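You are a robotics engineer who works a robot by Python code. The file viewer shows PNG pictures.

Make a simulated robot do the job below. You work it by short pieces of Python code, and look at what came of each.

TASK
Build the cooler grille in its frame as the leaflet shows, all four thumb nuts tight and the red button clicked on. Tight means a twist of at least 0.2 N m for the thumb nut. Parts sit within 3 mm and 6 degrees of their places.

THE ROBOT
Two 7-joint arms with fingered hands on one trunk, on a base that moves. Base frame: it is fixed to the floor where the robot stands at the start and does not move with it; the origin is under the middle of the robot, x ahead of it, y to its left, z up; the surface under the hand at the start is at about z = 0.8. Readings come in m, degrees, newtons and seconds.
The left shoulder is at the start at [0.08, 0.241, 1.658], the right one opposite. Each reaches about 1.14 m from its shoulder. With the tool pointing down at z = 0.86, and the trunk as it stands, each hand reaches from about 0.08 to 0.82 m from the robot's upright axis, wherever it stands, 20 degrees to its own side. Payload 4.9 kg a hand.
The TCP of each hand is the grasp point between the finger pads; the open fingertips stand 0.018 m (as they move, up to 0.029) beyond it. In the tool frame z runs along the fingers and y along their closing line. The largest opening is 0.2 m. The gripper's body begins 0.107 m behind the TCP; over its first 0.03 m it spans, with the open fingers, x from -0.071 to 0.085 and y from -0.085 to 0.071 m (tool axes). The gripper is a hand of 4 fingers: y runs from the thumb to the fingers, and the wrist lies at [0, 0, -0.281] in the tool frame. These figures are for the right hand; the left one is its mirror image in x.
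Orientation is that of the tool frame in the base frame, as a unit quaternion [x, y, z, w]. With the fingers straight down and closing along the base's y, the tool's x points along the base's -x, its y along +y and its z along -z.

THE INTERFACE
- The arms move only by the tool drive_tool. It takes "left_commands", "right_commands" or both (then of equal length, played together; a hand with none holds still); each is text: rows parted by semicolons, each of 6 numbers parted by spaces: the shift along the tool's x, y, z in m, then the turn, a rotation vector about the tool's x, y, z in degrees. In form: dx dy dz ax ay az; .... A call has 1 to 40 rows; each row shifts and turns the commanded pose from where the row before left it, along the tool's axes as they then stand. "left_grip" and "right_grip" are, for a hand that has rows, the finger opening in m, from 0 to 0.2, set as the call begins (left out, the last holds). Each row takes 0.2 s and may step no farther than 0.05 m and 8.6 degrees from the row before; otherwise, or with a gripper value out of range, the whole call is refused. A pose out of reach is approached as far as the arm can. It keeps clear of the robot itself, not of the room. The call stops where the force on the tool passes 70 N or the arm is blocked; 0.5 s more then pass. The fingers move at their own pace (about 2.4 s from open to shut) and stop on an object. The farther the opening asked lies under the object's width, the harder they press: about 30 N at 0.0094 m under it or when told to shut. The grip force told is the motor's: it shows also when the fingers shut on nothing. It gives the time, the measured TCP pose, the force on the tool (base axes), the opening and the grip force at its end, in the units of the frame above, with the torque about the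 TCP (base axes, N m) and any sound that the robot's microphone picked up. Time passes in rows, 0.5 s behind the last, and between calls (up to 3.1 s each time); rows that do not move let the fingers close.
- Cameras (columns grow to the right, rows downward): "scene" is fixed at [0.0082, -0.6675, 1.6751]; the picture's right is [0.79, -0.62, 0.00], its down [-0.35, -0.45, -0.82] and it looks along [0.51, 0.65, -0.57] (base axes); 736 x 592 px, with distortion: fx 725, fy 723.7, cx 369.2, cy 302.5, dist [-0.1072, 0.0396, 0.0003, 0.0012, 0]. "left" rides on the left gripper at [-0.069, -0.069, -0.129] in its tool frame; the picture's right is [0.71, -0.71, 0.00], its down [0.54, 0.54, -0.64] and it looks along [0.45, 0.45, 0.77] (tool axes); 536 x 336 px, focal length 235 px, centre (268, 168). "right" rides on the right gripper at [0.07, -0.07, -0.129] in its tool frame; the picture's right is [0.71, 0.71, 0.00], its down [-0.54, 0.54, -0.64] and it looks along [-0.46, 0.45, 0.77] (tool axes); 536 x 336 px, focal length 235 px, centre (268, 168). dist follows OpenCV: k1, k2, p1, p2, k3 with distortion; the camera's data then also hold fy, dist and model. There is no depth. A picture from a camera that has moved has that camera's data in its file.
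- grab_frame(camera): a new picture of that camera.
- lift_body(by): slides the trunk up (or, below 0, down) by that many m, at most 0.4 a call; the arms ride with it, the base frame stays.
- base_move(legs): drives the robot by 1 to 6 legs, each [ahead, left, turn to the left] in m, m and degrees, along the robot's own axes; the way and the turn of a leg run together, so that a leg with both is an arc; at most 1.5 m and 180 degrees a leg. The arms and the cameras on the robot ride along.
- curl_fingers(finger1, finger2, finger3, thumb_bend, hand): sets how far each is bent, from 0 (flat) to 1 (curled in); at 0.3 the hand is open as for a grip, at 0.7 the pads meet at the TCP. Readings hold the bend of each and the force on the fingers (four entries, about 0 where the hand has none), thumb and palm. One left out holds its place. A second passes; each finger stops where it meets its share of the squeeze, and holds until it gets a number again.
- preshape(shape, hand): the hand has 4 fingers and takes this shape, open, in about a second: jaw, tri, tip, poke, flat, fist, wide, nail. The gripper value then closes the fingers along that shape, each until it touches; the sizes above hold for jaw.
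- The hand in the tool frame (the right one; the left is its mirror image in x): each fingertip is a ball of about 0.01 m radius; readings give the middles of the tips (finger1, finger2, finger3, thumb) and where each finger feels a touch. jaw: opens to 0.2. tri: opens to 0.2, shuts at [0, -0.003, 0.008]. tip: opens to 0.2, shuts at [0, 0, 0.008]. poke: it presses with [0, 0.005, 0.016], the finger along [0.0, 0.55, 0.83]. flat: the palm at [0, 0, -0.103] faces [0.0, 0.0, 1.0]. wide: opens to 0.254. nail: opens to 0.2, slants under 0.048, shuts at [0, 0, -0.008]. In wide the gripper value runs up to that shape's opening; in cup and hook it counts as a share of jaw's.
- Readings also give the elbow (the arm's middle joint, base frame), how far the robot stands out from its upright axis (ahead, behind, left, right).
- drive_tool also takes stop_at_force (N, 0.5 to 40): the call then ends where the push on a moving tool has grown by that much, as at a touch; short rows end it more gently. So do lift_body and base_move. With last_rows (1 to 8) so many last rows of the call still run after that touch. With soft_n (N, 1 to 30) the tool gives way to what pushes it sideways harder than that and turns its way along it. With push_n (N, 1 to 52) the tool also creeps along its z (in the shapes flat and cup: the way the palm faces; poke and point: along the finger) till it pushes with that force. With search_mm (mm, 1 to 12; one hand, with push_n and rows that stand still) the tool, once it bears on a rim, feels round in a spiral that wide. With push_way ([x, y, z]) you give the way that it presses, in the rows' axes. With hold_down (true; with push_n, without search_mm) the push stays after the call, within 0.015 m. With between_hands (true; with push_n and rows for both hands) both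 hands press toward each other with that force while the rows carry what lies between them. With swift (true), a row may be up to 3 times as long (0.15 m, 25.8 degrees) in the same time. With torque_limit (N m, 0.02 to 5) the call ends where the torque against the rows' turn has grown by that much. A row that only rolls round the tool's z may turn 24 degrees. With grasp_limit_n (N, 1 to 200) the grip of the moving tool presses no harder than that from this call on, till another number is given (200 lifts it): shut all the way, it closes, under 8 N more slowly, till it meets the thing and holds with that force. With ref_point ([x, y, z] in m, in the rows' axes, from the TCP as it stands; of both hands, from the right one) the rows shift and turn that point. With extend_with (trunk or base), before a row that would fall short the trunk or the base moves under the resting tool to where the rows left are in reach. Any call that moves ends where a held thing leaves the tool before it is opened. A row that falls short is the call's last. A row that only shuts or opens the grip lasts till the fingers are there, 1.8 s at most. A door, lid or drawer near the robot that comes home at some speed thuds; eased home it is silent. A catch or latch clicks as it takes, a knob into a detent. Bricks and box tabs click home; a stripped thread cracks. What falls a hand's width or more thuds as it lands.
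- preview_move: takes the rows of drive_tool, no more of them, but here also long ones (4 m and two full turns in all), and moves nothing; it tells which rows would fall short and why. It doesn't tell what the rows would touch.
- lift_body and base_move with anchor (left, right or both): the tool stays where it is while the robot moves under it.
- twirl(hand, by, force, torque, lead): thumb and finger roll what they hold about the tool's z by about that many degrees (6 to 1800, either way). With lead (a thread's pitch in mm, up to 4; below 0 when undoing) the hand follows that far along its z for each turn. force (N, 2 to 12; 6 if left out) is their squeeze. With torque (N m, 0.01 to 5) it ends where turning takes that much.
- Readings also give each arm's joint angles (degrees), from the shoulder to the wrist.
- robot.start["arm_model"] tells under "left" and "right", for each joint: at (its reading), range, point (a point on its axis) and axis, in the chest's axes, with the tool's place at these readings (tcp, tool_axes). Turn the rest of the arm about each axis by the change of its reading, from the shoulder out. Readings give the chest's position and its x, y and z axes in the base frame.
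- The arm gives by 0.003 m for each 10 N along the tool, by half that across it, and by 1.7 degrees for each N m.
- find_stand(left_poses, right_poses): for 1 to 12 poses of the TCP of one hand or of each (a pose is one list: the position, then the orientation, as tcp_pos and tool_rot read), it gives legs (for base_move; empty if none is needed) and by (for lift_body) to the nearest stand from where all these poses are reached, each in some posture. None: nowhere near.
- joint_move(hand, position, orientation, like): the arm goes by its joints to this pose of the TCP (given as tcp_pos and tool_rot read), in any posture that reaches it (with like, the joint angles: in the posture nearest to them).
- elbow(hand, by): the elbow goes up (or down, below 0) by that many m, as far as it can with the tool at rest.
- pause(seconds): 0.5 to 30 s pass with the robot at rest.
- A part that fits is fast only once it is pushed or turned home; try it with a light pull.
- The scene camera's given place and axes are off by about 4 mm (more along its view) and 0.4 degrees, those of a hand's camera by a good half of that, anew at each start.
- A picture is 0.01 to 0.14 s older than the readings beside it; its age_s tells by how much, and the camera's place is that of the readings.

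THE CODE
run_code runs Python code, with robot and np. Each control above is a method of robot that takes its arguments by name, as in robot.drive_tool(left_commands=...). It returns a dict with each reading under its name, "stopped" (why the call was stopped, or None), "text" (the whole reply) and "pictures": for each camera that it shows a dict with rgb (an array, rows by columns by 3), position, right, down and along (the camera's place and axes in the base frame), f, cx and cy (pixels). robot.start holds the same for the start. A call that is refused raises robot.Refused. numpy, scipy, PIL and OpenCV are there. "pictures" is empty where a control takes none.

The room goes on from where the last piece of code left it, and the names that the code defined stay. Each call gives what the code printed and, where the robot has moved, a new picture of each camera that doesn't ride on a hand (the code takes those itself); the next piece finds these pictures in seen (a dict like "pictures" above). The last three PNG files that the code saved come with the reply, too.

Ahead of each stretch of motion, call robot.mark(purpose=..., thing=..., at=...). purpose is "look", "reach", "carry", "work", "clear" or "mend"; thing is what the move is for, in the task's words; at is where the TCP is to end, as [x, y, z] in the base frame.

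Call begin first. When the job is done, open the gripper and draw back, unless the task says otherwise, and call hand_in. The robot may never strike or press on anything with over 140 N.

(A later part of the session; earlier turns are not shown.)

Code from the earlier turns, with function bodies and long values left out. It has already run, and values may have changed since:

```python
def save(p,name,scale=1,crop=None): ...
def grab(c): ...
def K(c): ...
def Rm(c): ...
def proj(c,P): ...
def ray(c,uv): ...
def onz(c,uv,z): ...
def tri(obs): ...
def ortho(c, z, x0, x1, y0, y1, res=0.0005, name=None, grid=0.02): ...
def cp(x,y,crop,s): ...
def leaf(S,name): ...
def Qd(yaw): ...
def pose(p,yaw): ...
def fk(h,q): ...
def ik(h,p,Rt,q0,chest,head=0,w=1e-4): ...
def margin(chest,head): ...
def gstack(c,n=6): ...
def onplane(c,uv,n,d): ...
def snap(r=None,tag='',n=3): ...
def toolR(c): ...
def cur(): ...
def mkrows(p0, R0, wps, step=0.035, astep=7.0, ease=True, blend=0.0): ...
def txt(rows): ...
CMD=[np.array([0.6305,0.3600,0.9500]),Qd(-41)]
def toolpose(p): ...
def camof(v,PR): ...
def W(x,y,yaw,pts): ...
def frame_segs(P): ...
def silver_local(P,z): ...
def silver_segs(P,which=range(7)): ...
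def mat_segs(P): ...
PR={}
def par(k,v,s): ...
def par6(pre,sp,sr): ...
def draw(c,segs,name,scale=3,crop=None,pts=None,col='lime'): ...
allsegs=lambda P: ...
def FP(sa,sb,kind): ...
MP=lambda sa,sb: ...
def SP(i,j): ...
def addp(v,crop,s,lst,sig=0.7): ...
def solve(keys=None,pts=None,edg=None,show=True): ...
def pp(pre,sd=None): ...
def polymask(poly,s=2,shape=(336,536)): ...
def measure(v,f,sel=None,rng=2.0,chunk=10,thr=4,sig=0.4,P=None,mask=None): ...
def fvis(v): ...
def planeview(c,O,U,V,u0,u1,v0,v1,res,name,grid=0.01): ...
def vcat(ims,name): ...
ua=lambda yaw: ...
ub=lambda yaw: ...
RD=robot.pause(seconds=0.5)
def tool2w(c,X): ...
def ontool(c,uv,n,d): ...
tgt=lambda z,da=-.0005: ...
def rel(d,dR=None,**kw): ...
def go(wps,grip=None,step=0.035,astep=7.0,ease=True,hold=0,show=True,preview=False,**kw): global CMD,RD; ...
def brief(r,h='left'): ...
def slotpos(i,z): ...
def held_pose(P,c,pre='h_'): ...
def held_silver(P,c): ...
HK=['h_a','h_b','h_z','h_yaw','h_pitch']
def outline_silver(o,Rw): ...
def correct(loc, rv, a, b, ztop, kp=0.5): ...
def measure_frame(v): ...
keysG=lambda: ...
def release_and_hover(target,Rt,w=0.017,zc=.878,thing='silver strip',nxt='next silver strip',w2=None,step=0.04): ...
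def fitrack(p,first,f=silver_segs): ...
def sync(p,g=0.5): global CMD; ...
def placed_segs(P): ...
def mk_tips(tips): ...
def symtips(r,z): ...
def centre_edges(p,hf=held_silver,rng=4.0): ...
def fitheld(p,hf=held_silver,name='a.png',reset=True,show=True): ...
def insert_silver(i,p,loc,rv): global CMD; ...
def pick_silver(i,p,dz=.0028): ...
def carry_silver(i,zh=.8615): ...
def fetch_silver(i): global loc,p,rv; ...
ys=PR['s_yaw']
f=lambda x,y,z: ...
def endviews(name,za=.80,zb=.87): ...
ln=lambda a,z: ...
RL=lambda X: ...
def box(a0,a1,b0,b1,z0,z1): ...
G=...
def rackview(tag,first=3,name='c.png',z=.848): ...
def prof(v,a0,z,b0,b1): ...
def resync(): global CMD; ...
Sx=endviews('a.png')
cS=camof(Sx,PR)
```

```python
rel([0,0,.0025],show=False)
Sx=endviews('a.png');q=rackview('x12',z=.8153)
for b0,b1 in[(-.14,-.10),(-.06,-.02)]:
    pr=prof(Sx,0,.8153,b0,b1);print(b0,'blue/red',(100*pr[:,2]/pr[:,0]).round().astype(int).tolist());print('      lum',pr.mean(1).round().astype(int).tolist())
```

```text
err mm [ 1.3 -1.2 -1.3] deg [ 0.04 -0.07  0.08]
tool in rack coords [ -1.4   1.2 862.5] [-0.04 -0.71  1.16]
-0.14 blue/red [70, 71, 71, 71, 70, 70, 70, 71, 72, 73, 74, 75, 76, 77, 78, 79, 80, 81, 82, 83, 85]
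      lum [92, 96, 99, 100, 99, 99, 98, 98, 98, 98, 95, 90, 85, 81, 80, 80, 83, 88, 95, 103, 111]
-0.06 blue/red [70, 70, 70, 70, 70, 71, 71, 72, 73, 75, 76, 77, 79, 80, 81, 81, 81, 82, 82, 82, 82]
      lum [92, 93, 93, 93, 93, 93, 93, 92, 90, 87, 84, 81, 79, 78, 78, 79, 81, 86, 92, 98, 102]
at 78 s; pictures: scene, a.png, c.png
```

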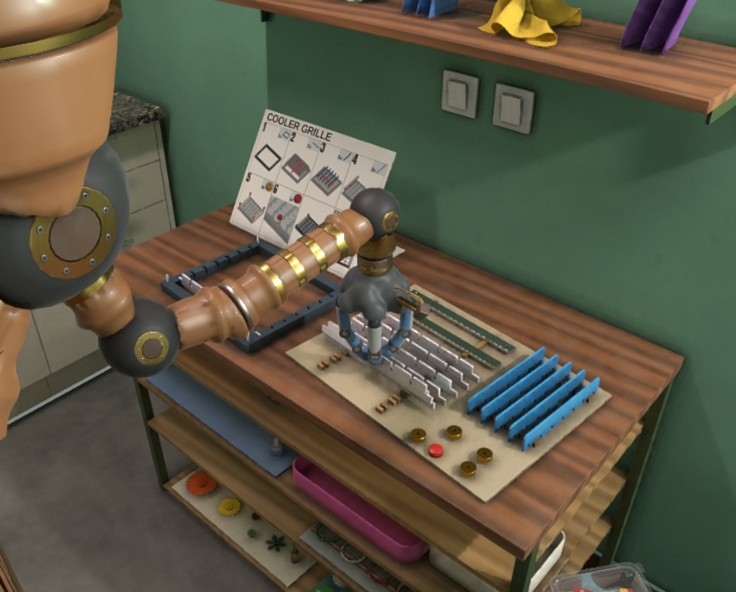

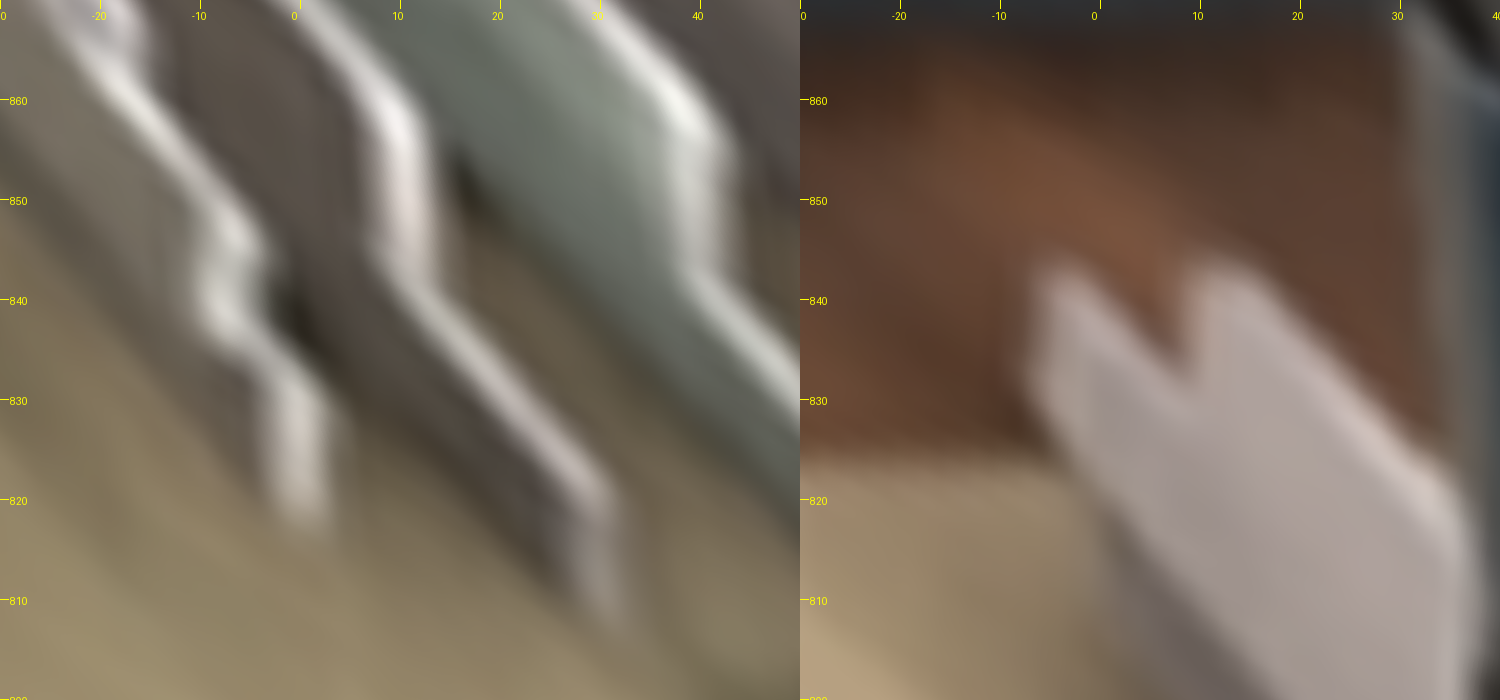

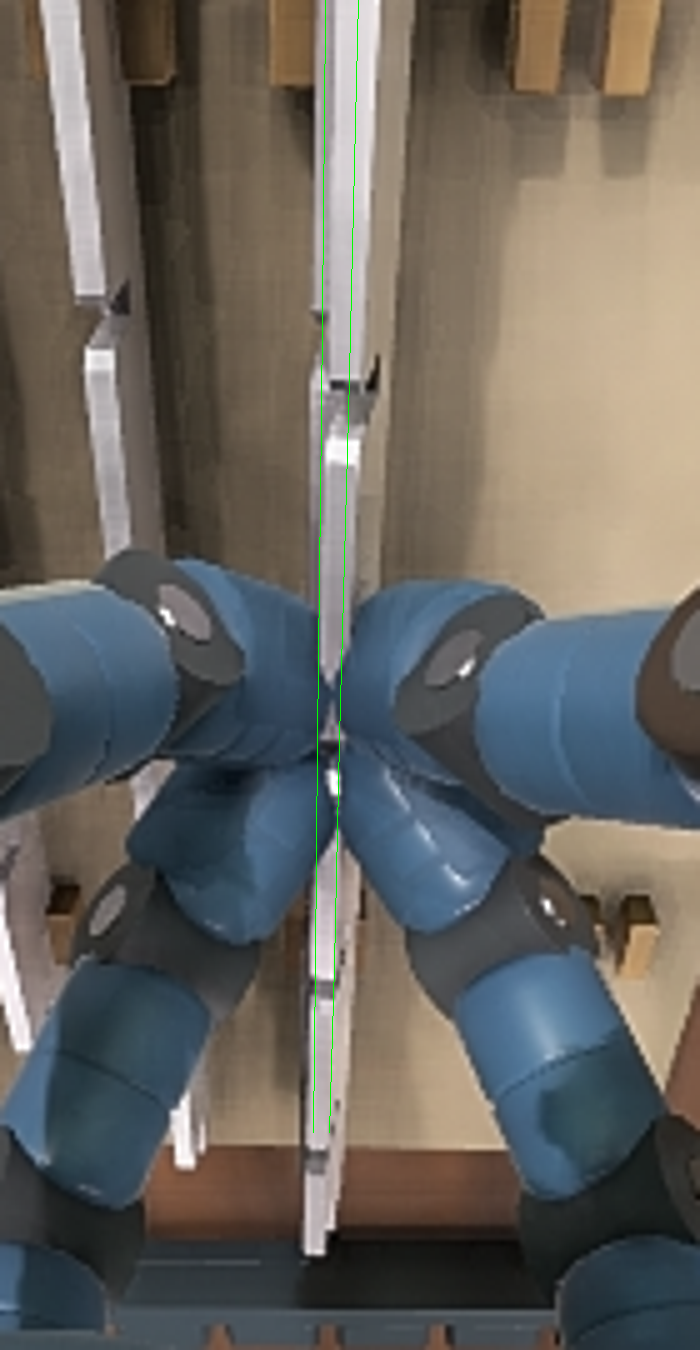

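```python
rel([0,0,.0013],dR=-ua(ys)*.9,show=False)
Sx=endviews('a.png');q=rackview('x13',z=.8165)
```

```text
err mm [-0.2 -0.7  0.9] deg [ 0.32 -0.02  0.08]
tool in rack coords [ -1.7   1.2 864.4] [-0.56 -0.6   1.15]
at 79 s; pictures: scene, a.png, c.png
```

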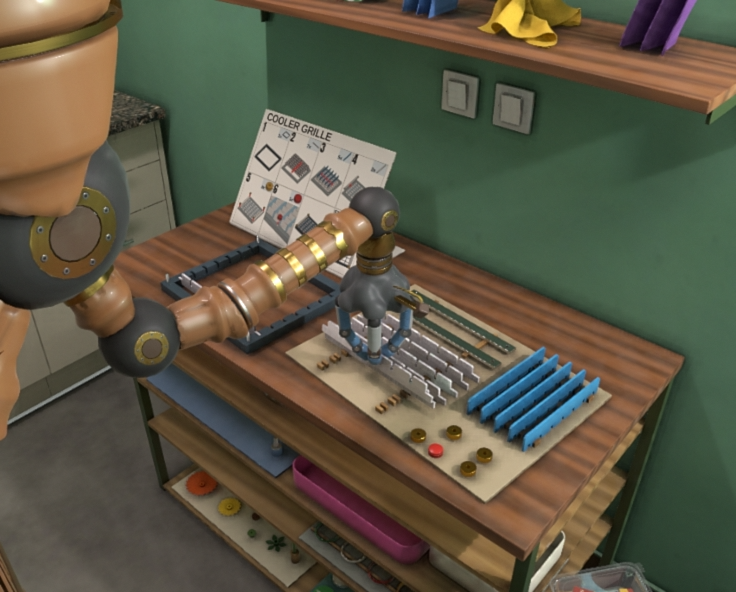

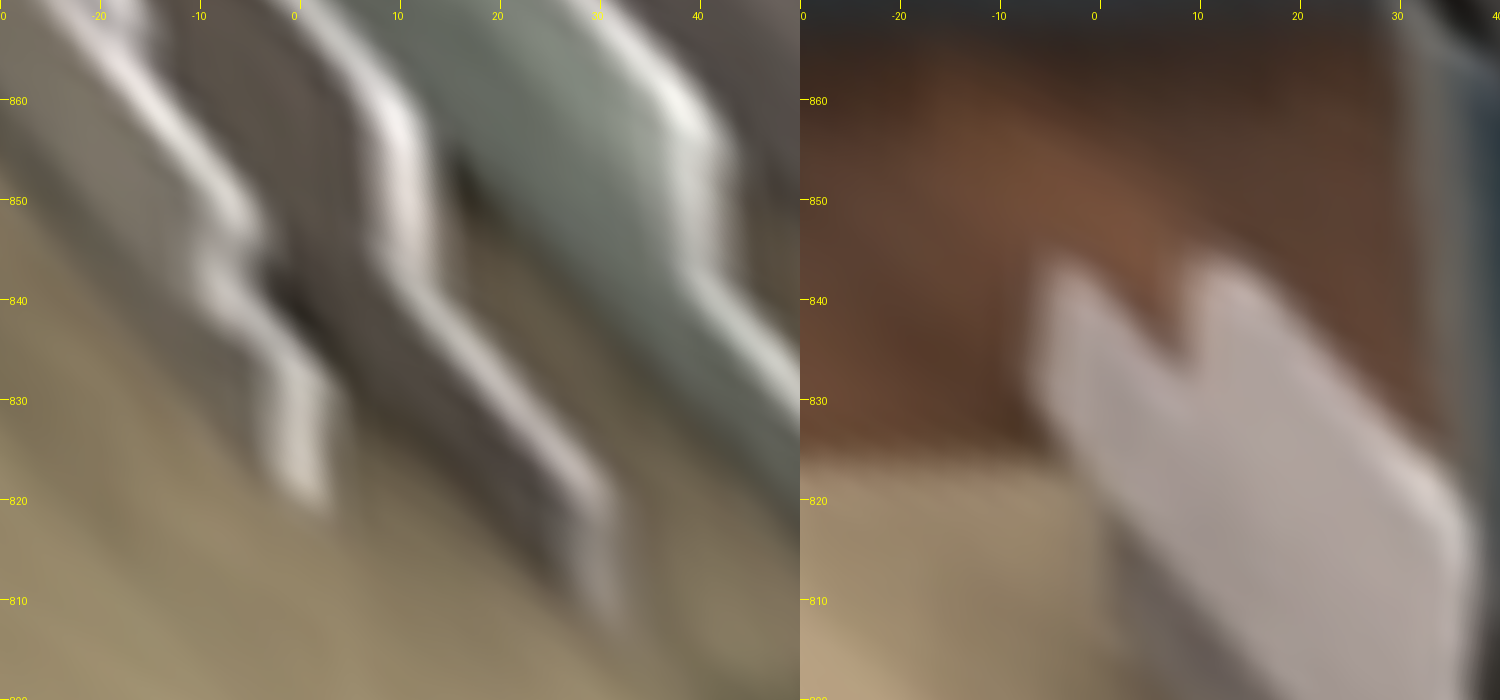

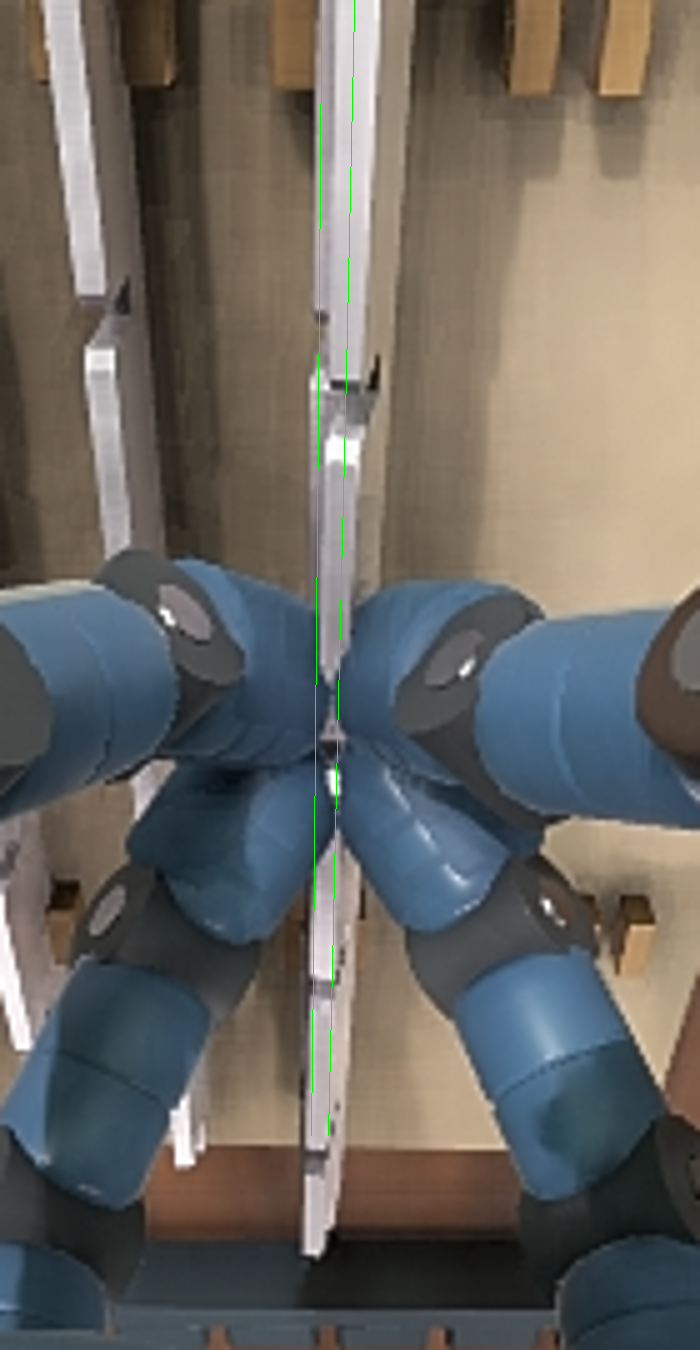

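```python
rel([0,0,0],dR=-ub(ys)*.8+[0,0,.6],show=False)
rel([0,0,-.013],step=.0007,ease=False,stop_at_force=2.5)
Sx=endviews('a.png');cS=camof(Sx,PR);draw(cS,G,'b.png',11,(315,315,450,420));q=rackview('x14',z=.838)
```

```text
err mm [ 1.2 -1.5 -0.7] deg [0.34 0.02 0.32]
t 83.5 STOPPED pos [0.6629, 0.1276, 0.8549] F [-0.4, 0.1, -0.1] T [0.11, 0.03, -0.02] w 0.014 gf 19.8 ff [19.8, 21.7, 22.0, 19.1, 0.0]
   q [-42.0, 21.6, 42.0, 86.8, -14.1, -101.2, 50.1] tips [[-13.8, 0.7, 5.6], [-0.3, 12.0, 5.6], [10.8, -1.8, 6.4], [0.2, -12.8, 5.9]]
   >> left_touch: [[-0.0087, -0.0028, 0.0133], [0.0031, 0.008, 0.0054], [0.0062, 0.0021, 0.0099], [-0.0032, -0.0079, 0.0061]]
   >> stopped in row 18 (left hand): the force on the tool changed by as much as was asked; the commanded pose now lies on the row's line, as far along as the tool got
   err mm [ 0.5 -0.3  0. ] deg [0.34 0.02 0.32]
tool in rack coords [ -1.    1.8 854.6] [-0.52 -1.52  2.  ]
at 84 s; pictures: scene, a.png, b.png, c.png
```

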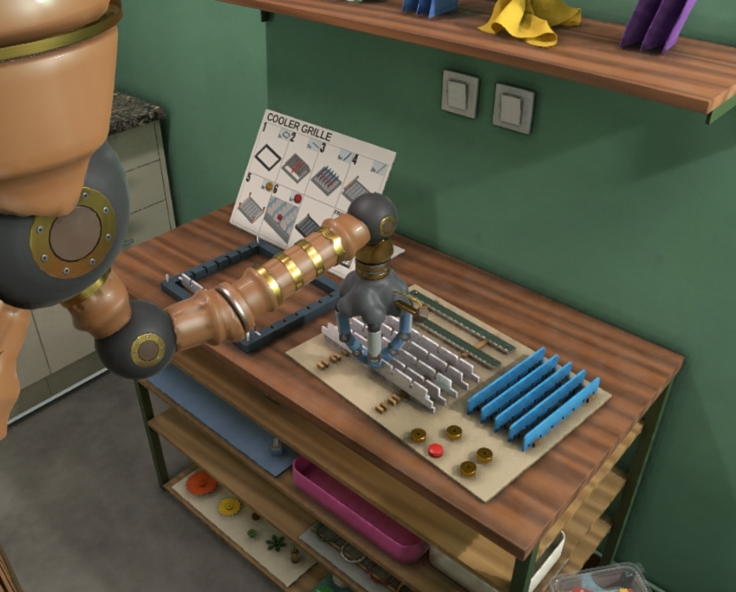

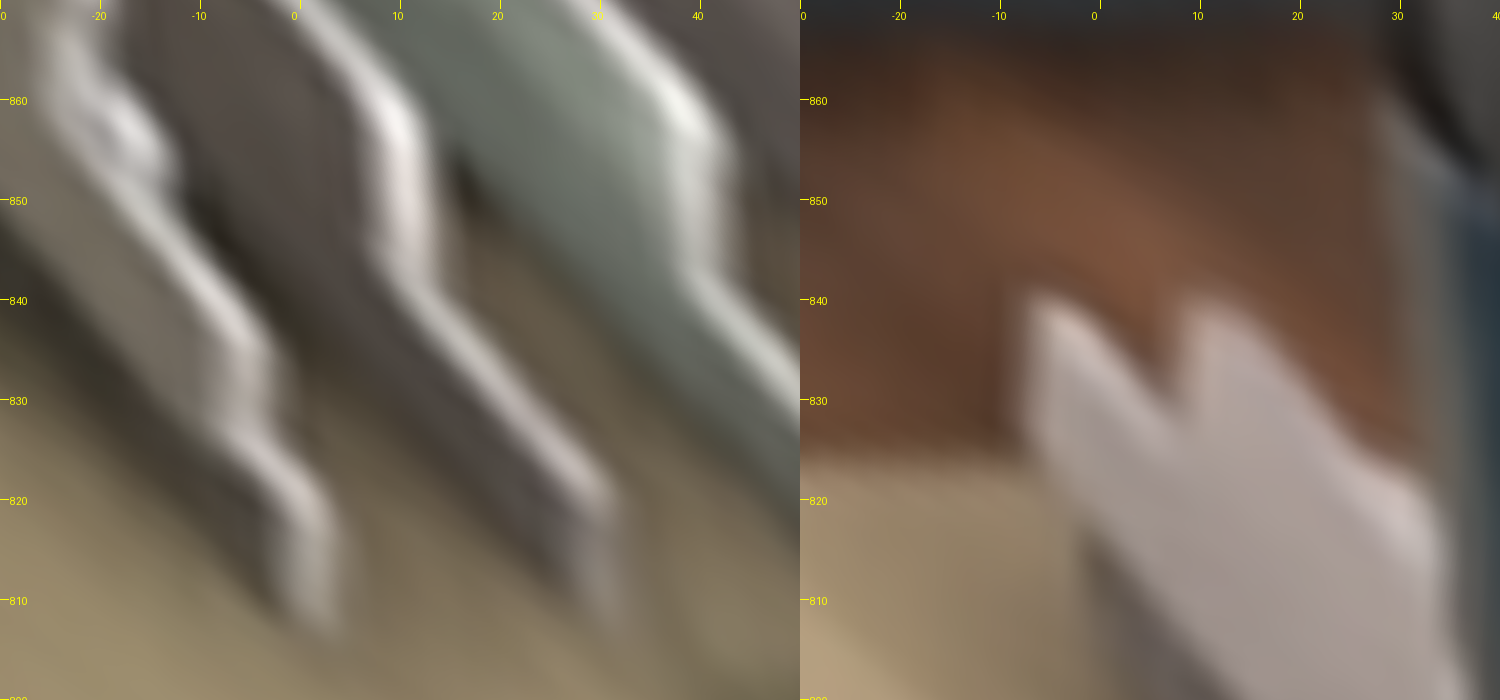

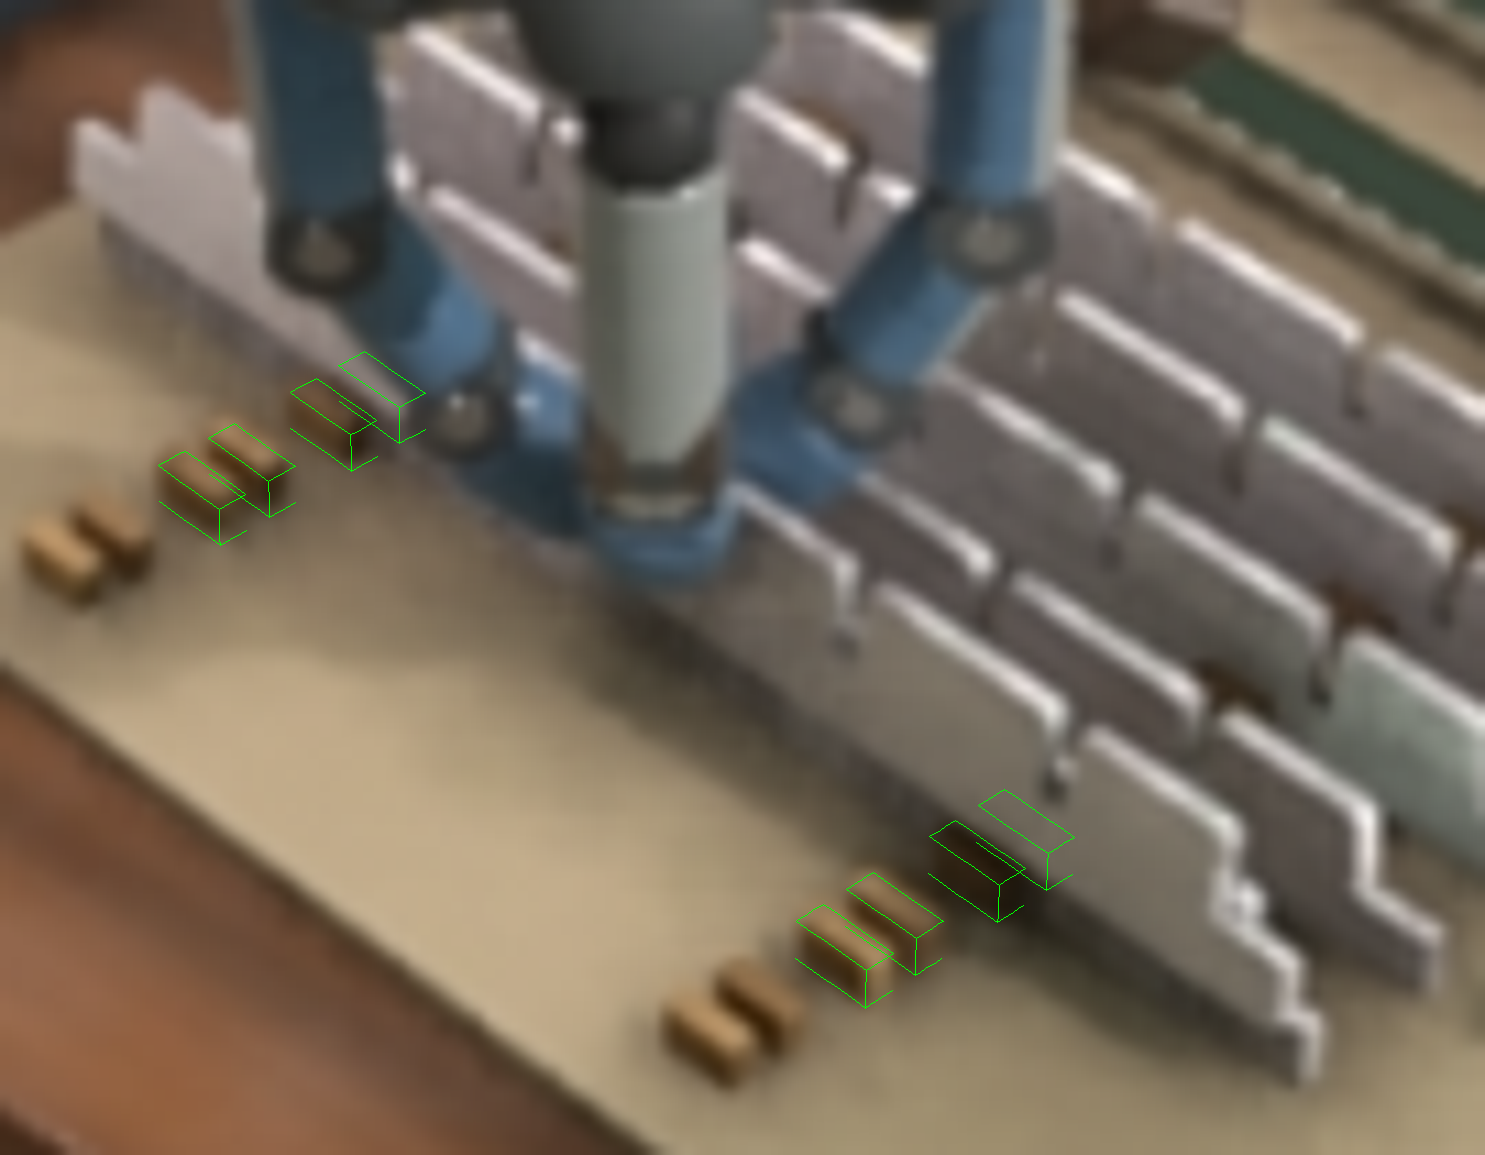

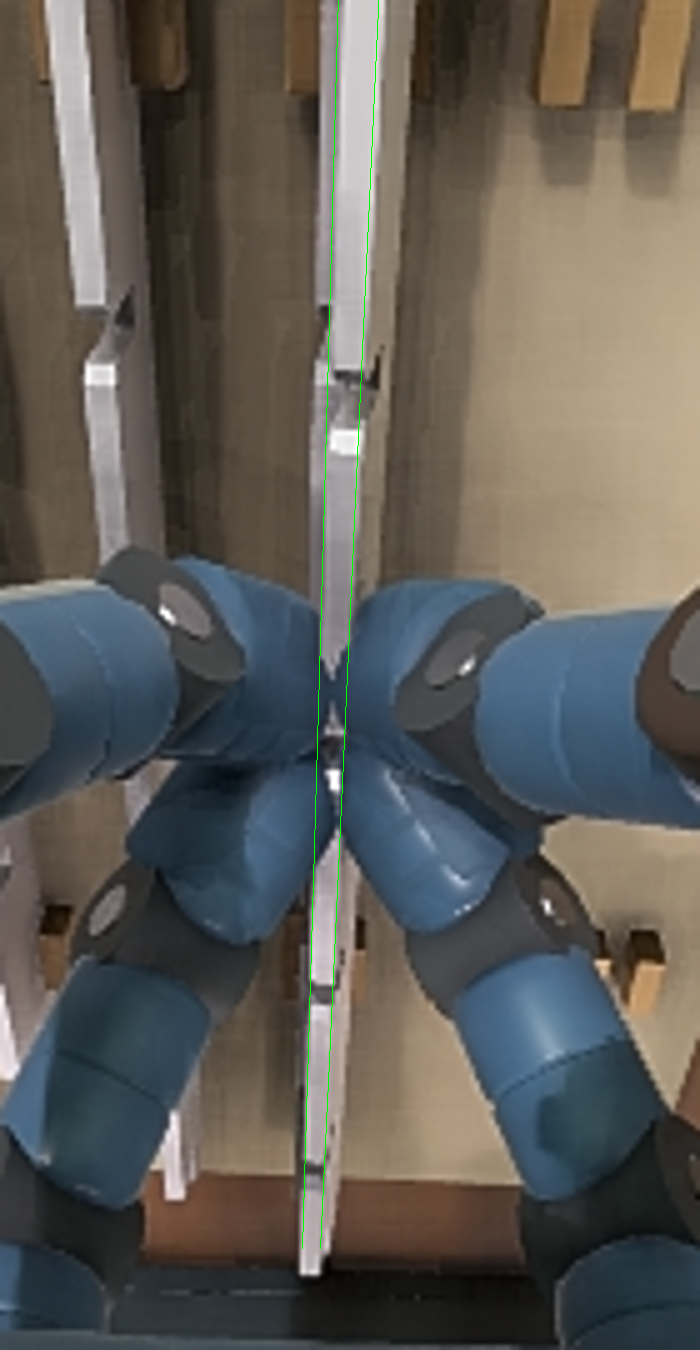

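```python
rel(-ua(ys)*.008+[0,0,.0005],dR=[0,0,-1.0],step=.001,ease=False,grasp_limit_n=8,stop_at_force=5)
Sx=endviews('a.png');cS=camof(Sx,PR);draw(cS,G,'b.png',11,(315,315,450,420));q=rackview('x15',z=.838)
```

```text
t 86.1 STOPPED pos [0.6558, 0.1271, 0.8564] F [0.3, 0.1, -0.2] T [-0.03, -0.02, -0.03] w 0.0137 gf 8.4 ff [7.3, 7.9, 8.5, 6.7, 0.0]
   q [-42.5, 20.6, 42.0, 88.2, -13.0, -101.7, 49.6] tips [[-13.8, 0.7, 5.6], [-0.8, 12.3, 5.9], [11.9, -0.6, 6.9], [0.2, -12.8, 5.9]]
   >> left_touch: [[-0.0073, -0.0027, 0.0057], [0.002, 0.0078, 0.006], [0.0053, 0.0026, 0.0069], [-0.0028, -0.0073, 0.0064]]
   >> stopped in row 9 (left hand): the force on the tool changed by as much as was asked; the commanded pose now lies on the row's line, as far along as the tool got
   err mm [ 0.1 -0.3  1.1] deg [-0.01  0.02  0.34]
tool in rack coords [ -7.6   1.  855.4] [-1.04 -1.54  1.04]
at 86 s; pictures: scene, a.png, b.png, c.png
```

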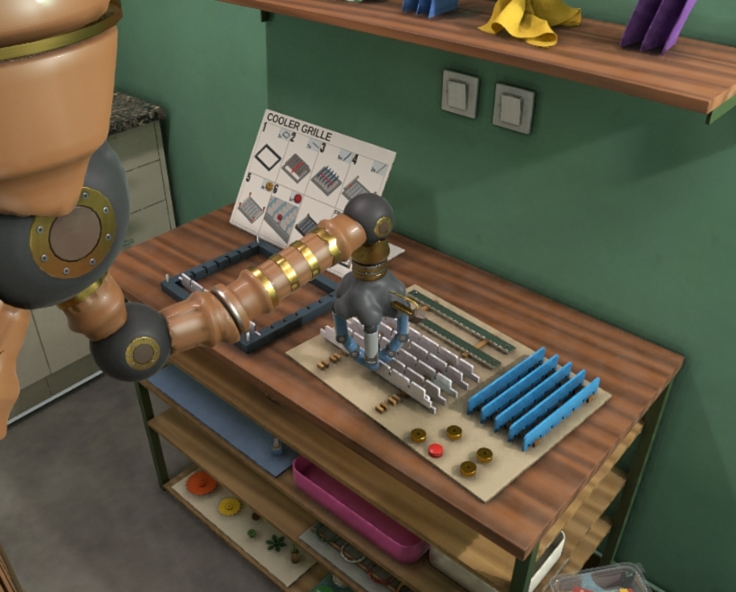

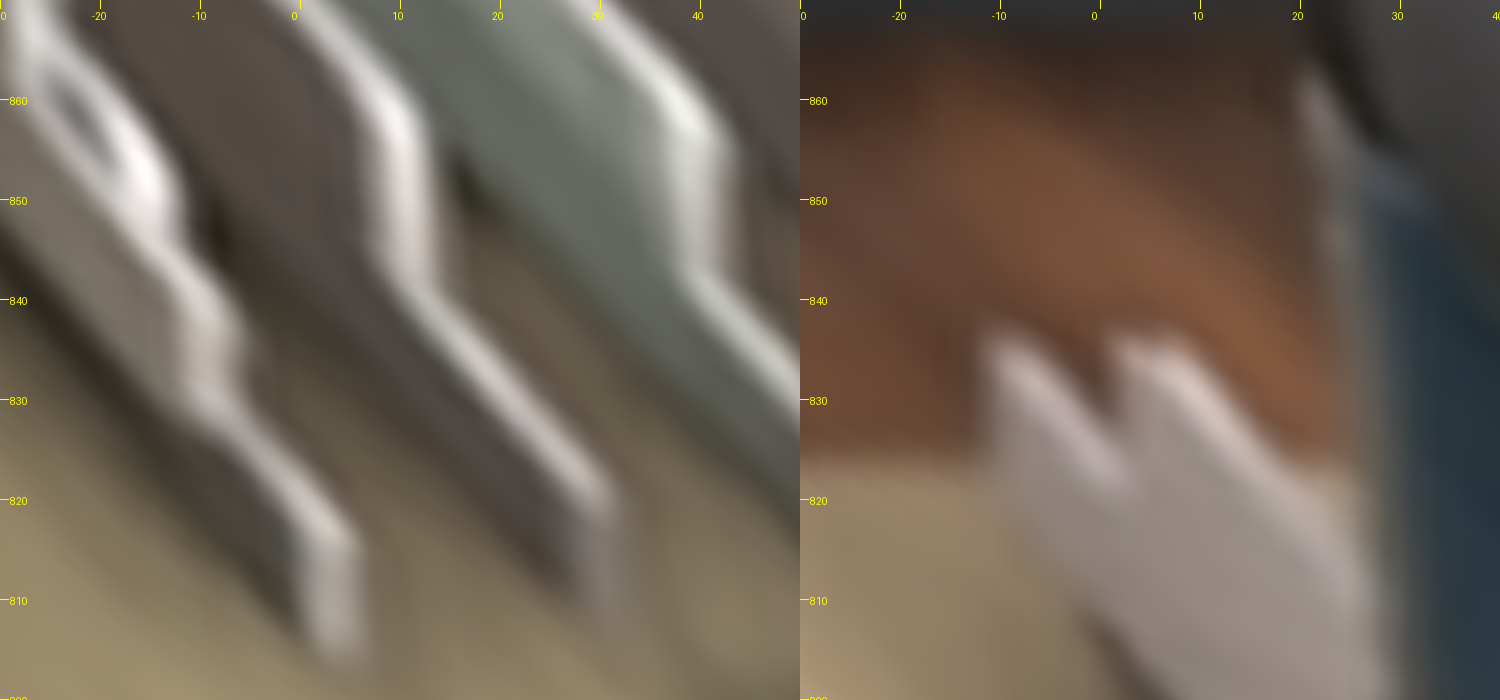

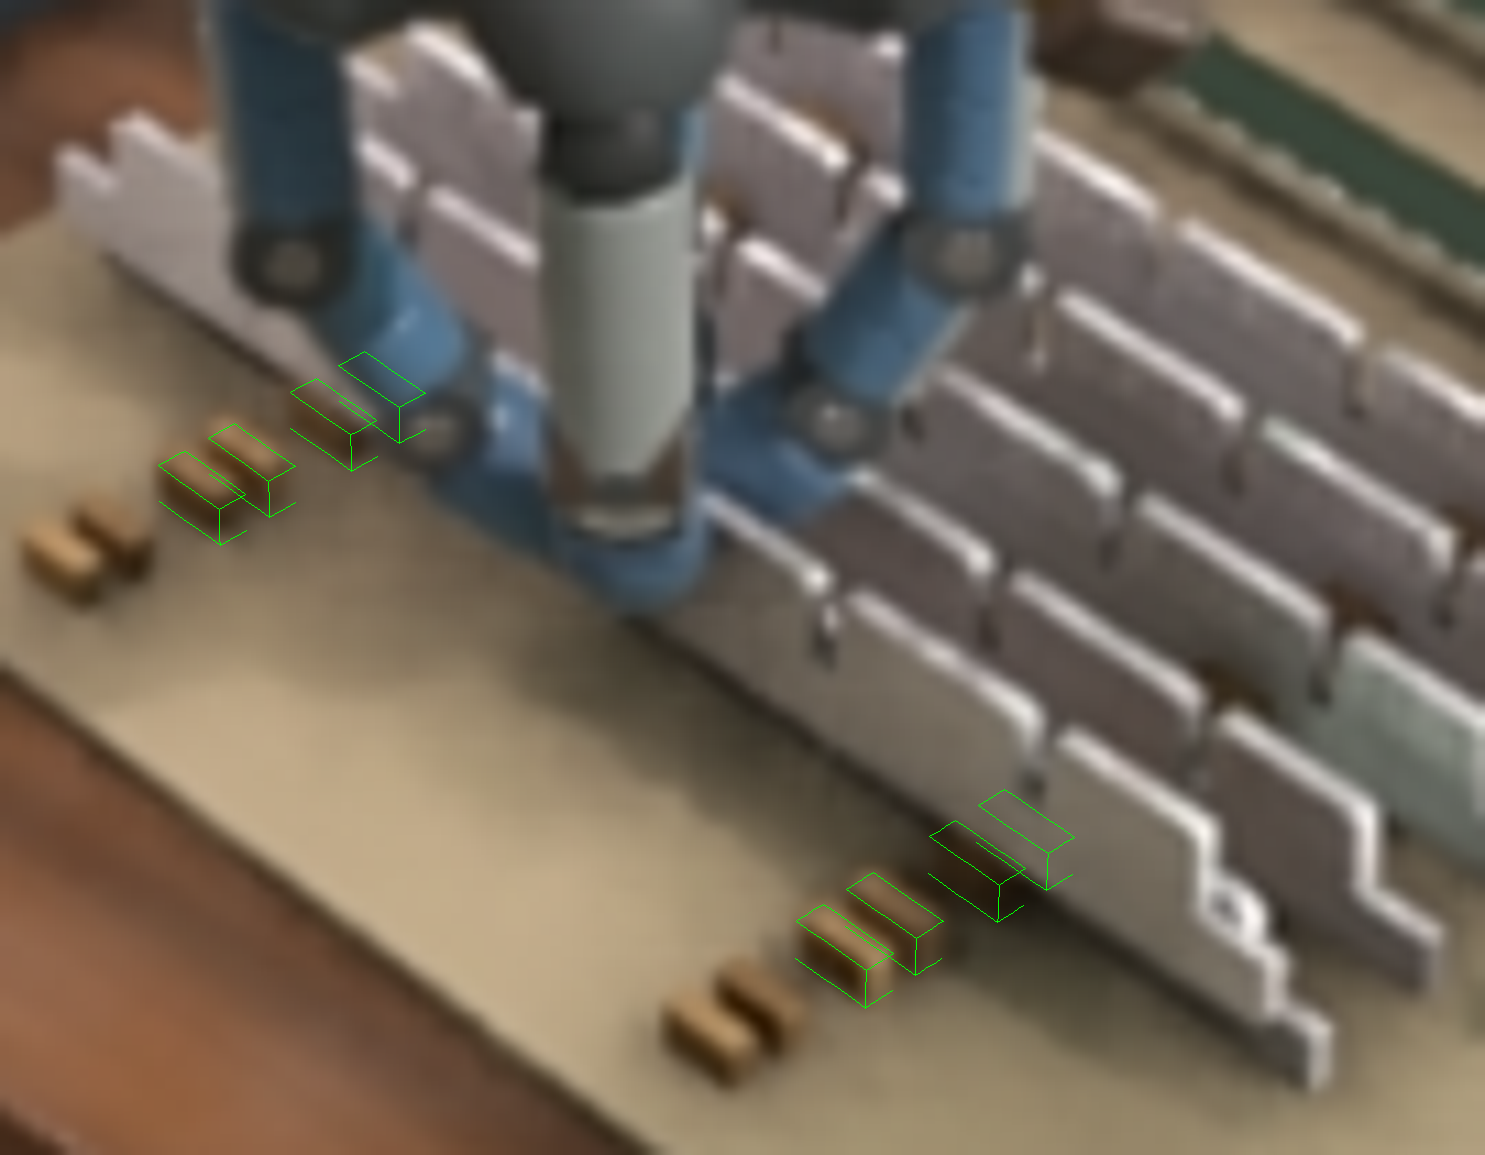

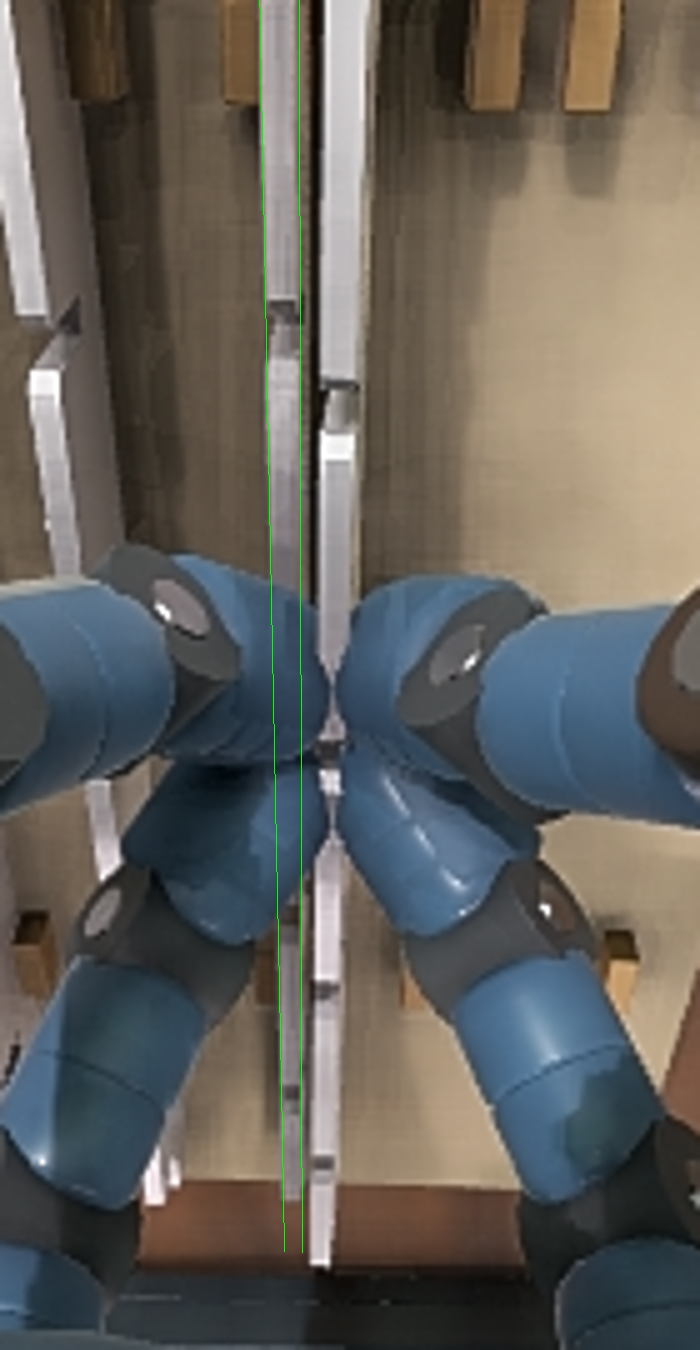

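```python
sync(q,1.0)
rel(-ua(ys)*.001+[0,0,.008],step=.004,ease=False,show=False)
robot.mark(purpose='mend',thing='second silver strip back into the frame',at=list(slotpos(1,.842)))
T0=slotpos(1,.865)-ub(PR['f_yaw'])*.002;p0=CMD[0].copy();Rt=Qd(PR['f_yaw']-45+.8)
go([(p0+[0,0,.02],CMD[1]),(p0+[-.01,.03,.028],CMD[1]),(T0+[.005,-.03,.024],Rt),(T0+[0,0,.014],Rt),(T0,Rt)],step=0.028,hold=2,grasp_limit_n=14)
p=snap(RD,'y1',4)
for k,v,s in zip(HK,[0,0,-.003,-.8,0],[.003,.002,.003,2,1]): par(k,v,s)
loc,rv,E=fitheld(p,reset=False);save(p,'b.png',12,(245,0,290,110))
Sx=gstack('scene',6);Sx['cal']='sc'
draw(camof(Sx,PR),np.concatenate([outline_silver(*held_pose(PR,camof(p,PR))),frame_segs(PR)[1]]),'c.png',10,(190,265,310,360))
```

```text
err mm [ 0.7 -1.3 -0.8] deg [ 0.11  0.09 -0.06]
t 92.0  pos [0.5673, 0.4933, 0.8655] F [-0.6, 1.0, -0.5] T [0.06, -0.02, 0.02] w 0.0147 gf 9.7 ff [8.8, 8.4, 10.5, 9.0, 0.0]
   q [-11.9, 17.9, 49.1, 94.5, -14.3, -105.7, 11.6] tips [[-12.9, -0.2, 5.8], [-1.1, 11.6, 5.3], [11.0, -1.7, 6.1], [0.2, -12.8, 5.9]]
   >> left_touch: [[-0.0076, -0.003, 0.0059], [0.0017, 0.0067, 0.0048], [0.0066, 0.0013, 0.007], [-0.0011, -0.0078, 0.0059]]
   err mm [1.6 0.9 0.5] deg [ 0.4   0.1  -0.17]
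 edge y1 held_silver 42 med|r| px 0.09
 edge y1 held_silver 7 med|r| px 0.34
 edge y1 frame_segs 103 med|r| px 0.22
h_a=0.0003(0.0000)  h_b=0.0005(0.0005)  h_z=-0.0038(0.0008)  h_yaw=-0.5546(0.0332)  h_pitch=0.3205(0.3133)
held in frame: mm [-61.66, -1.07, 861.88] rot [ 0.68  0.2  -0.01]  tool-cmd mm [1.4 0.6 0.7]
at 92 s; pictures: scene, a.png, b.png, c.png
```

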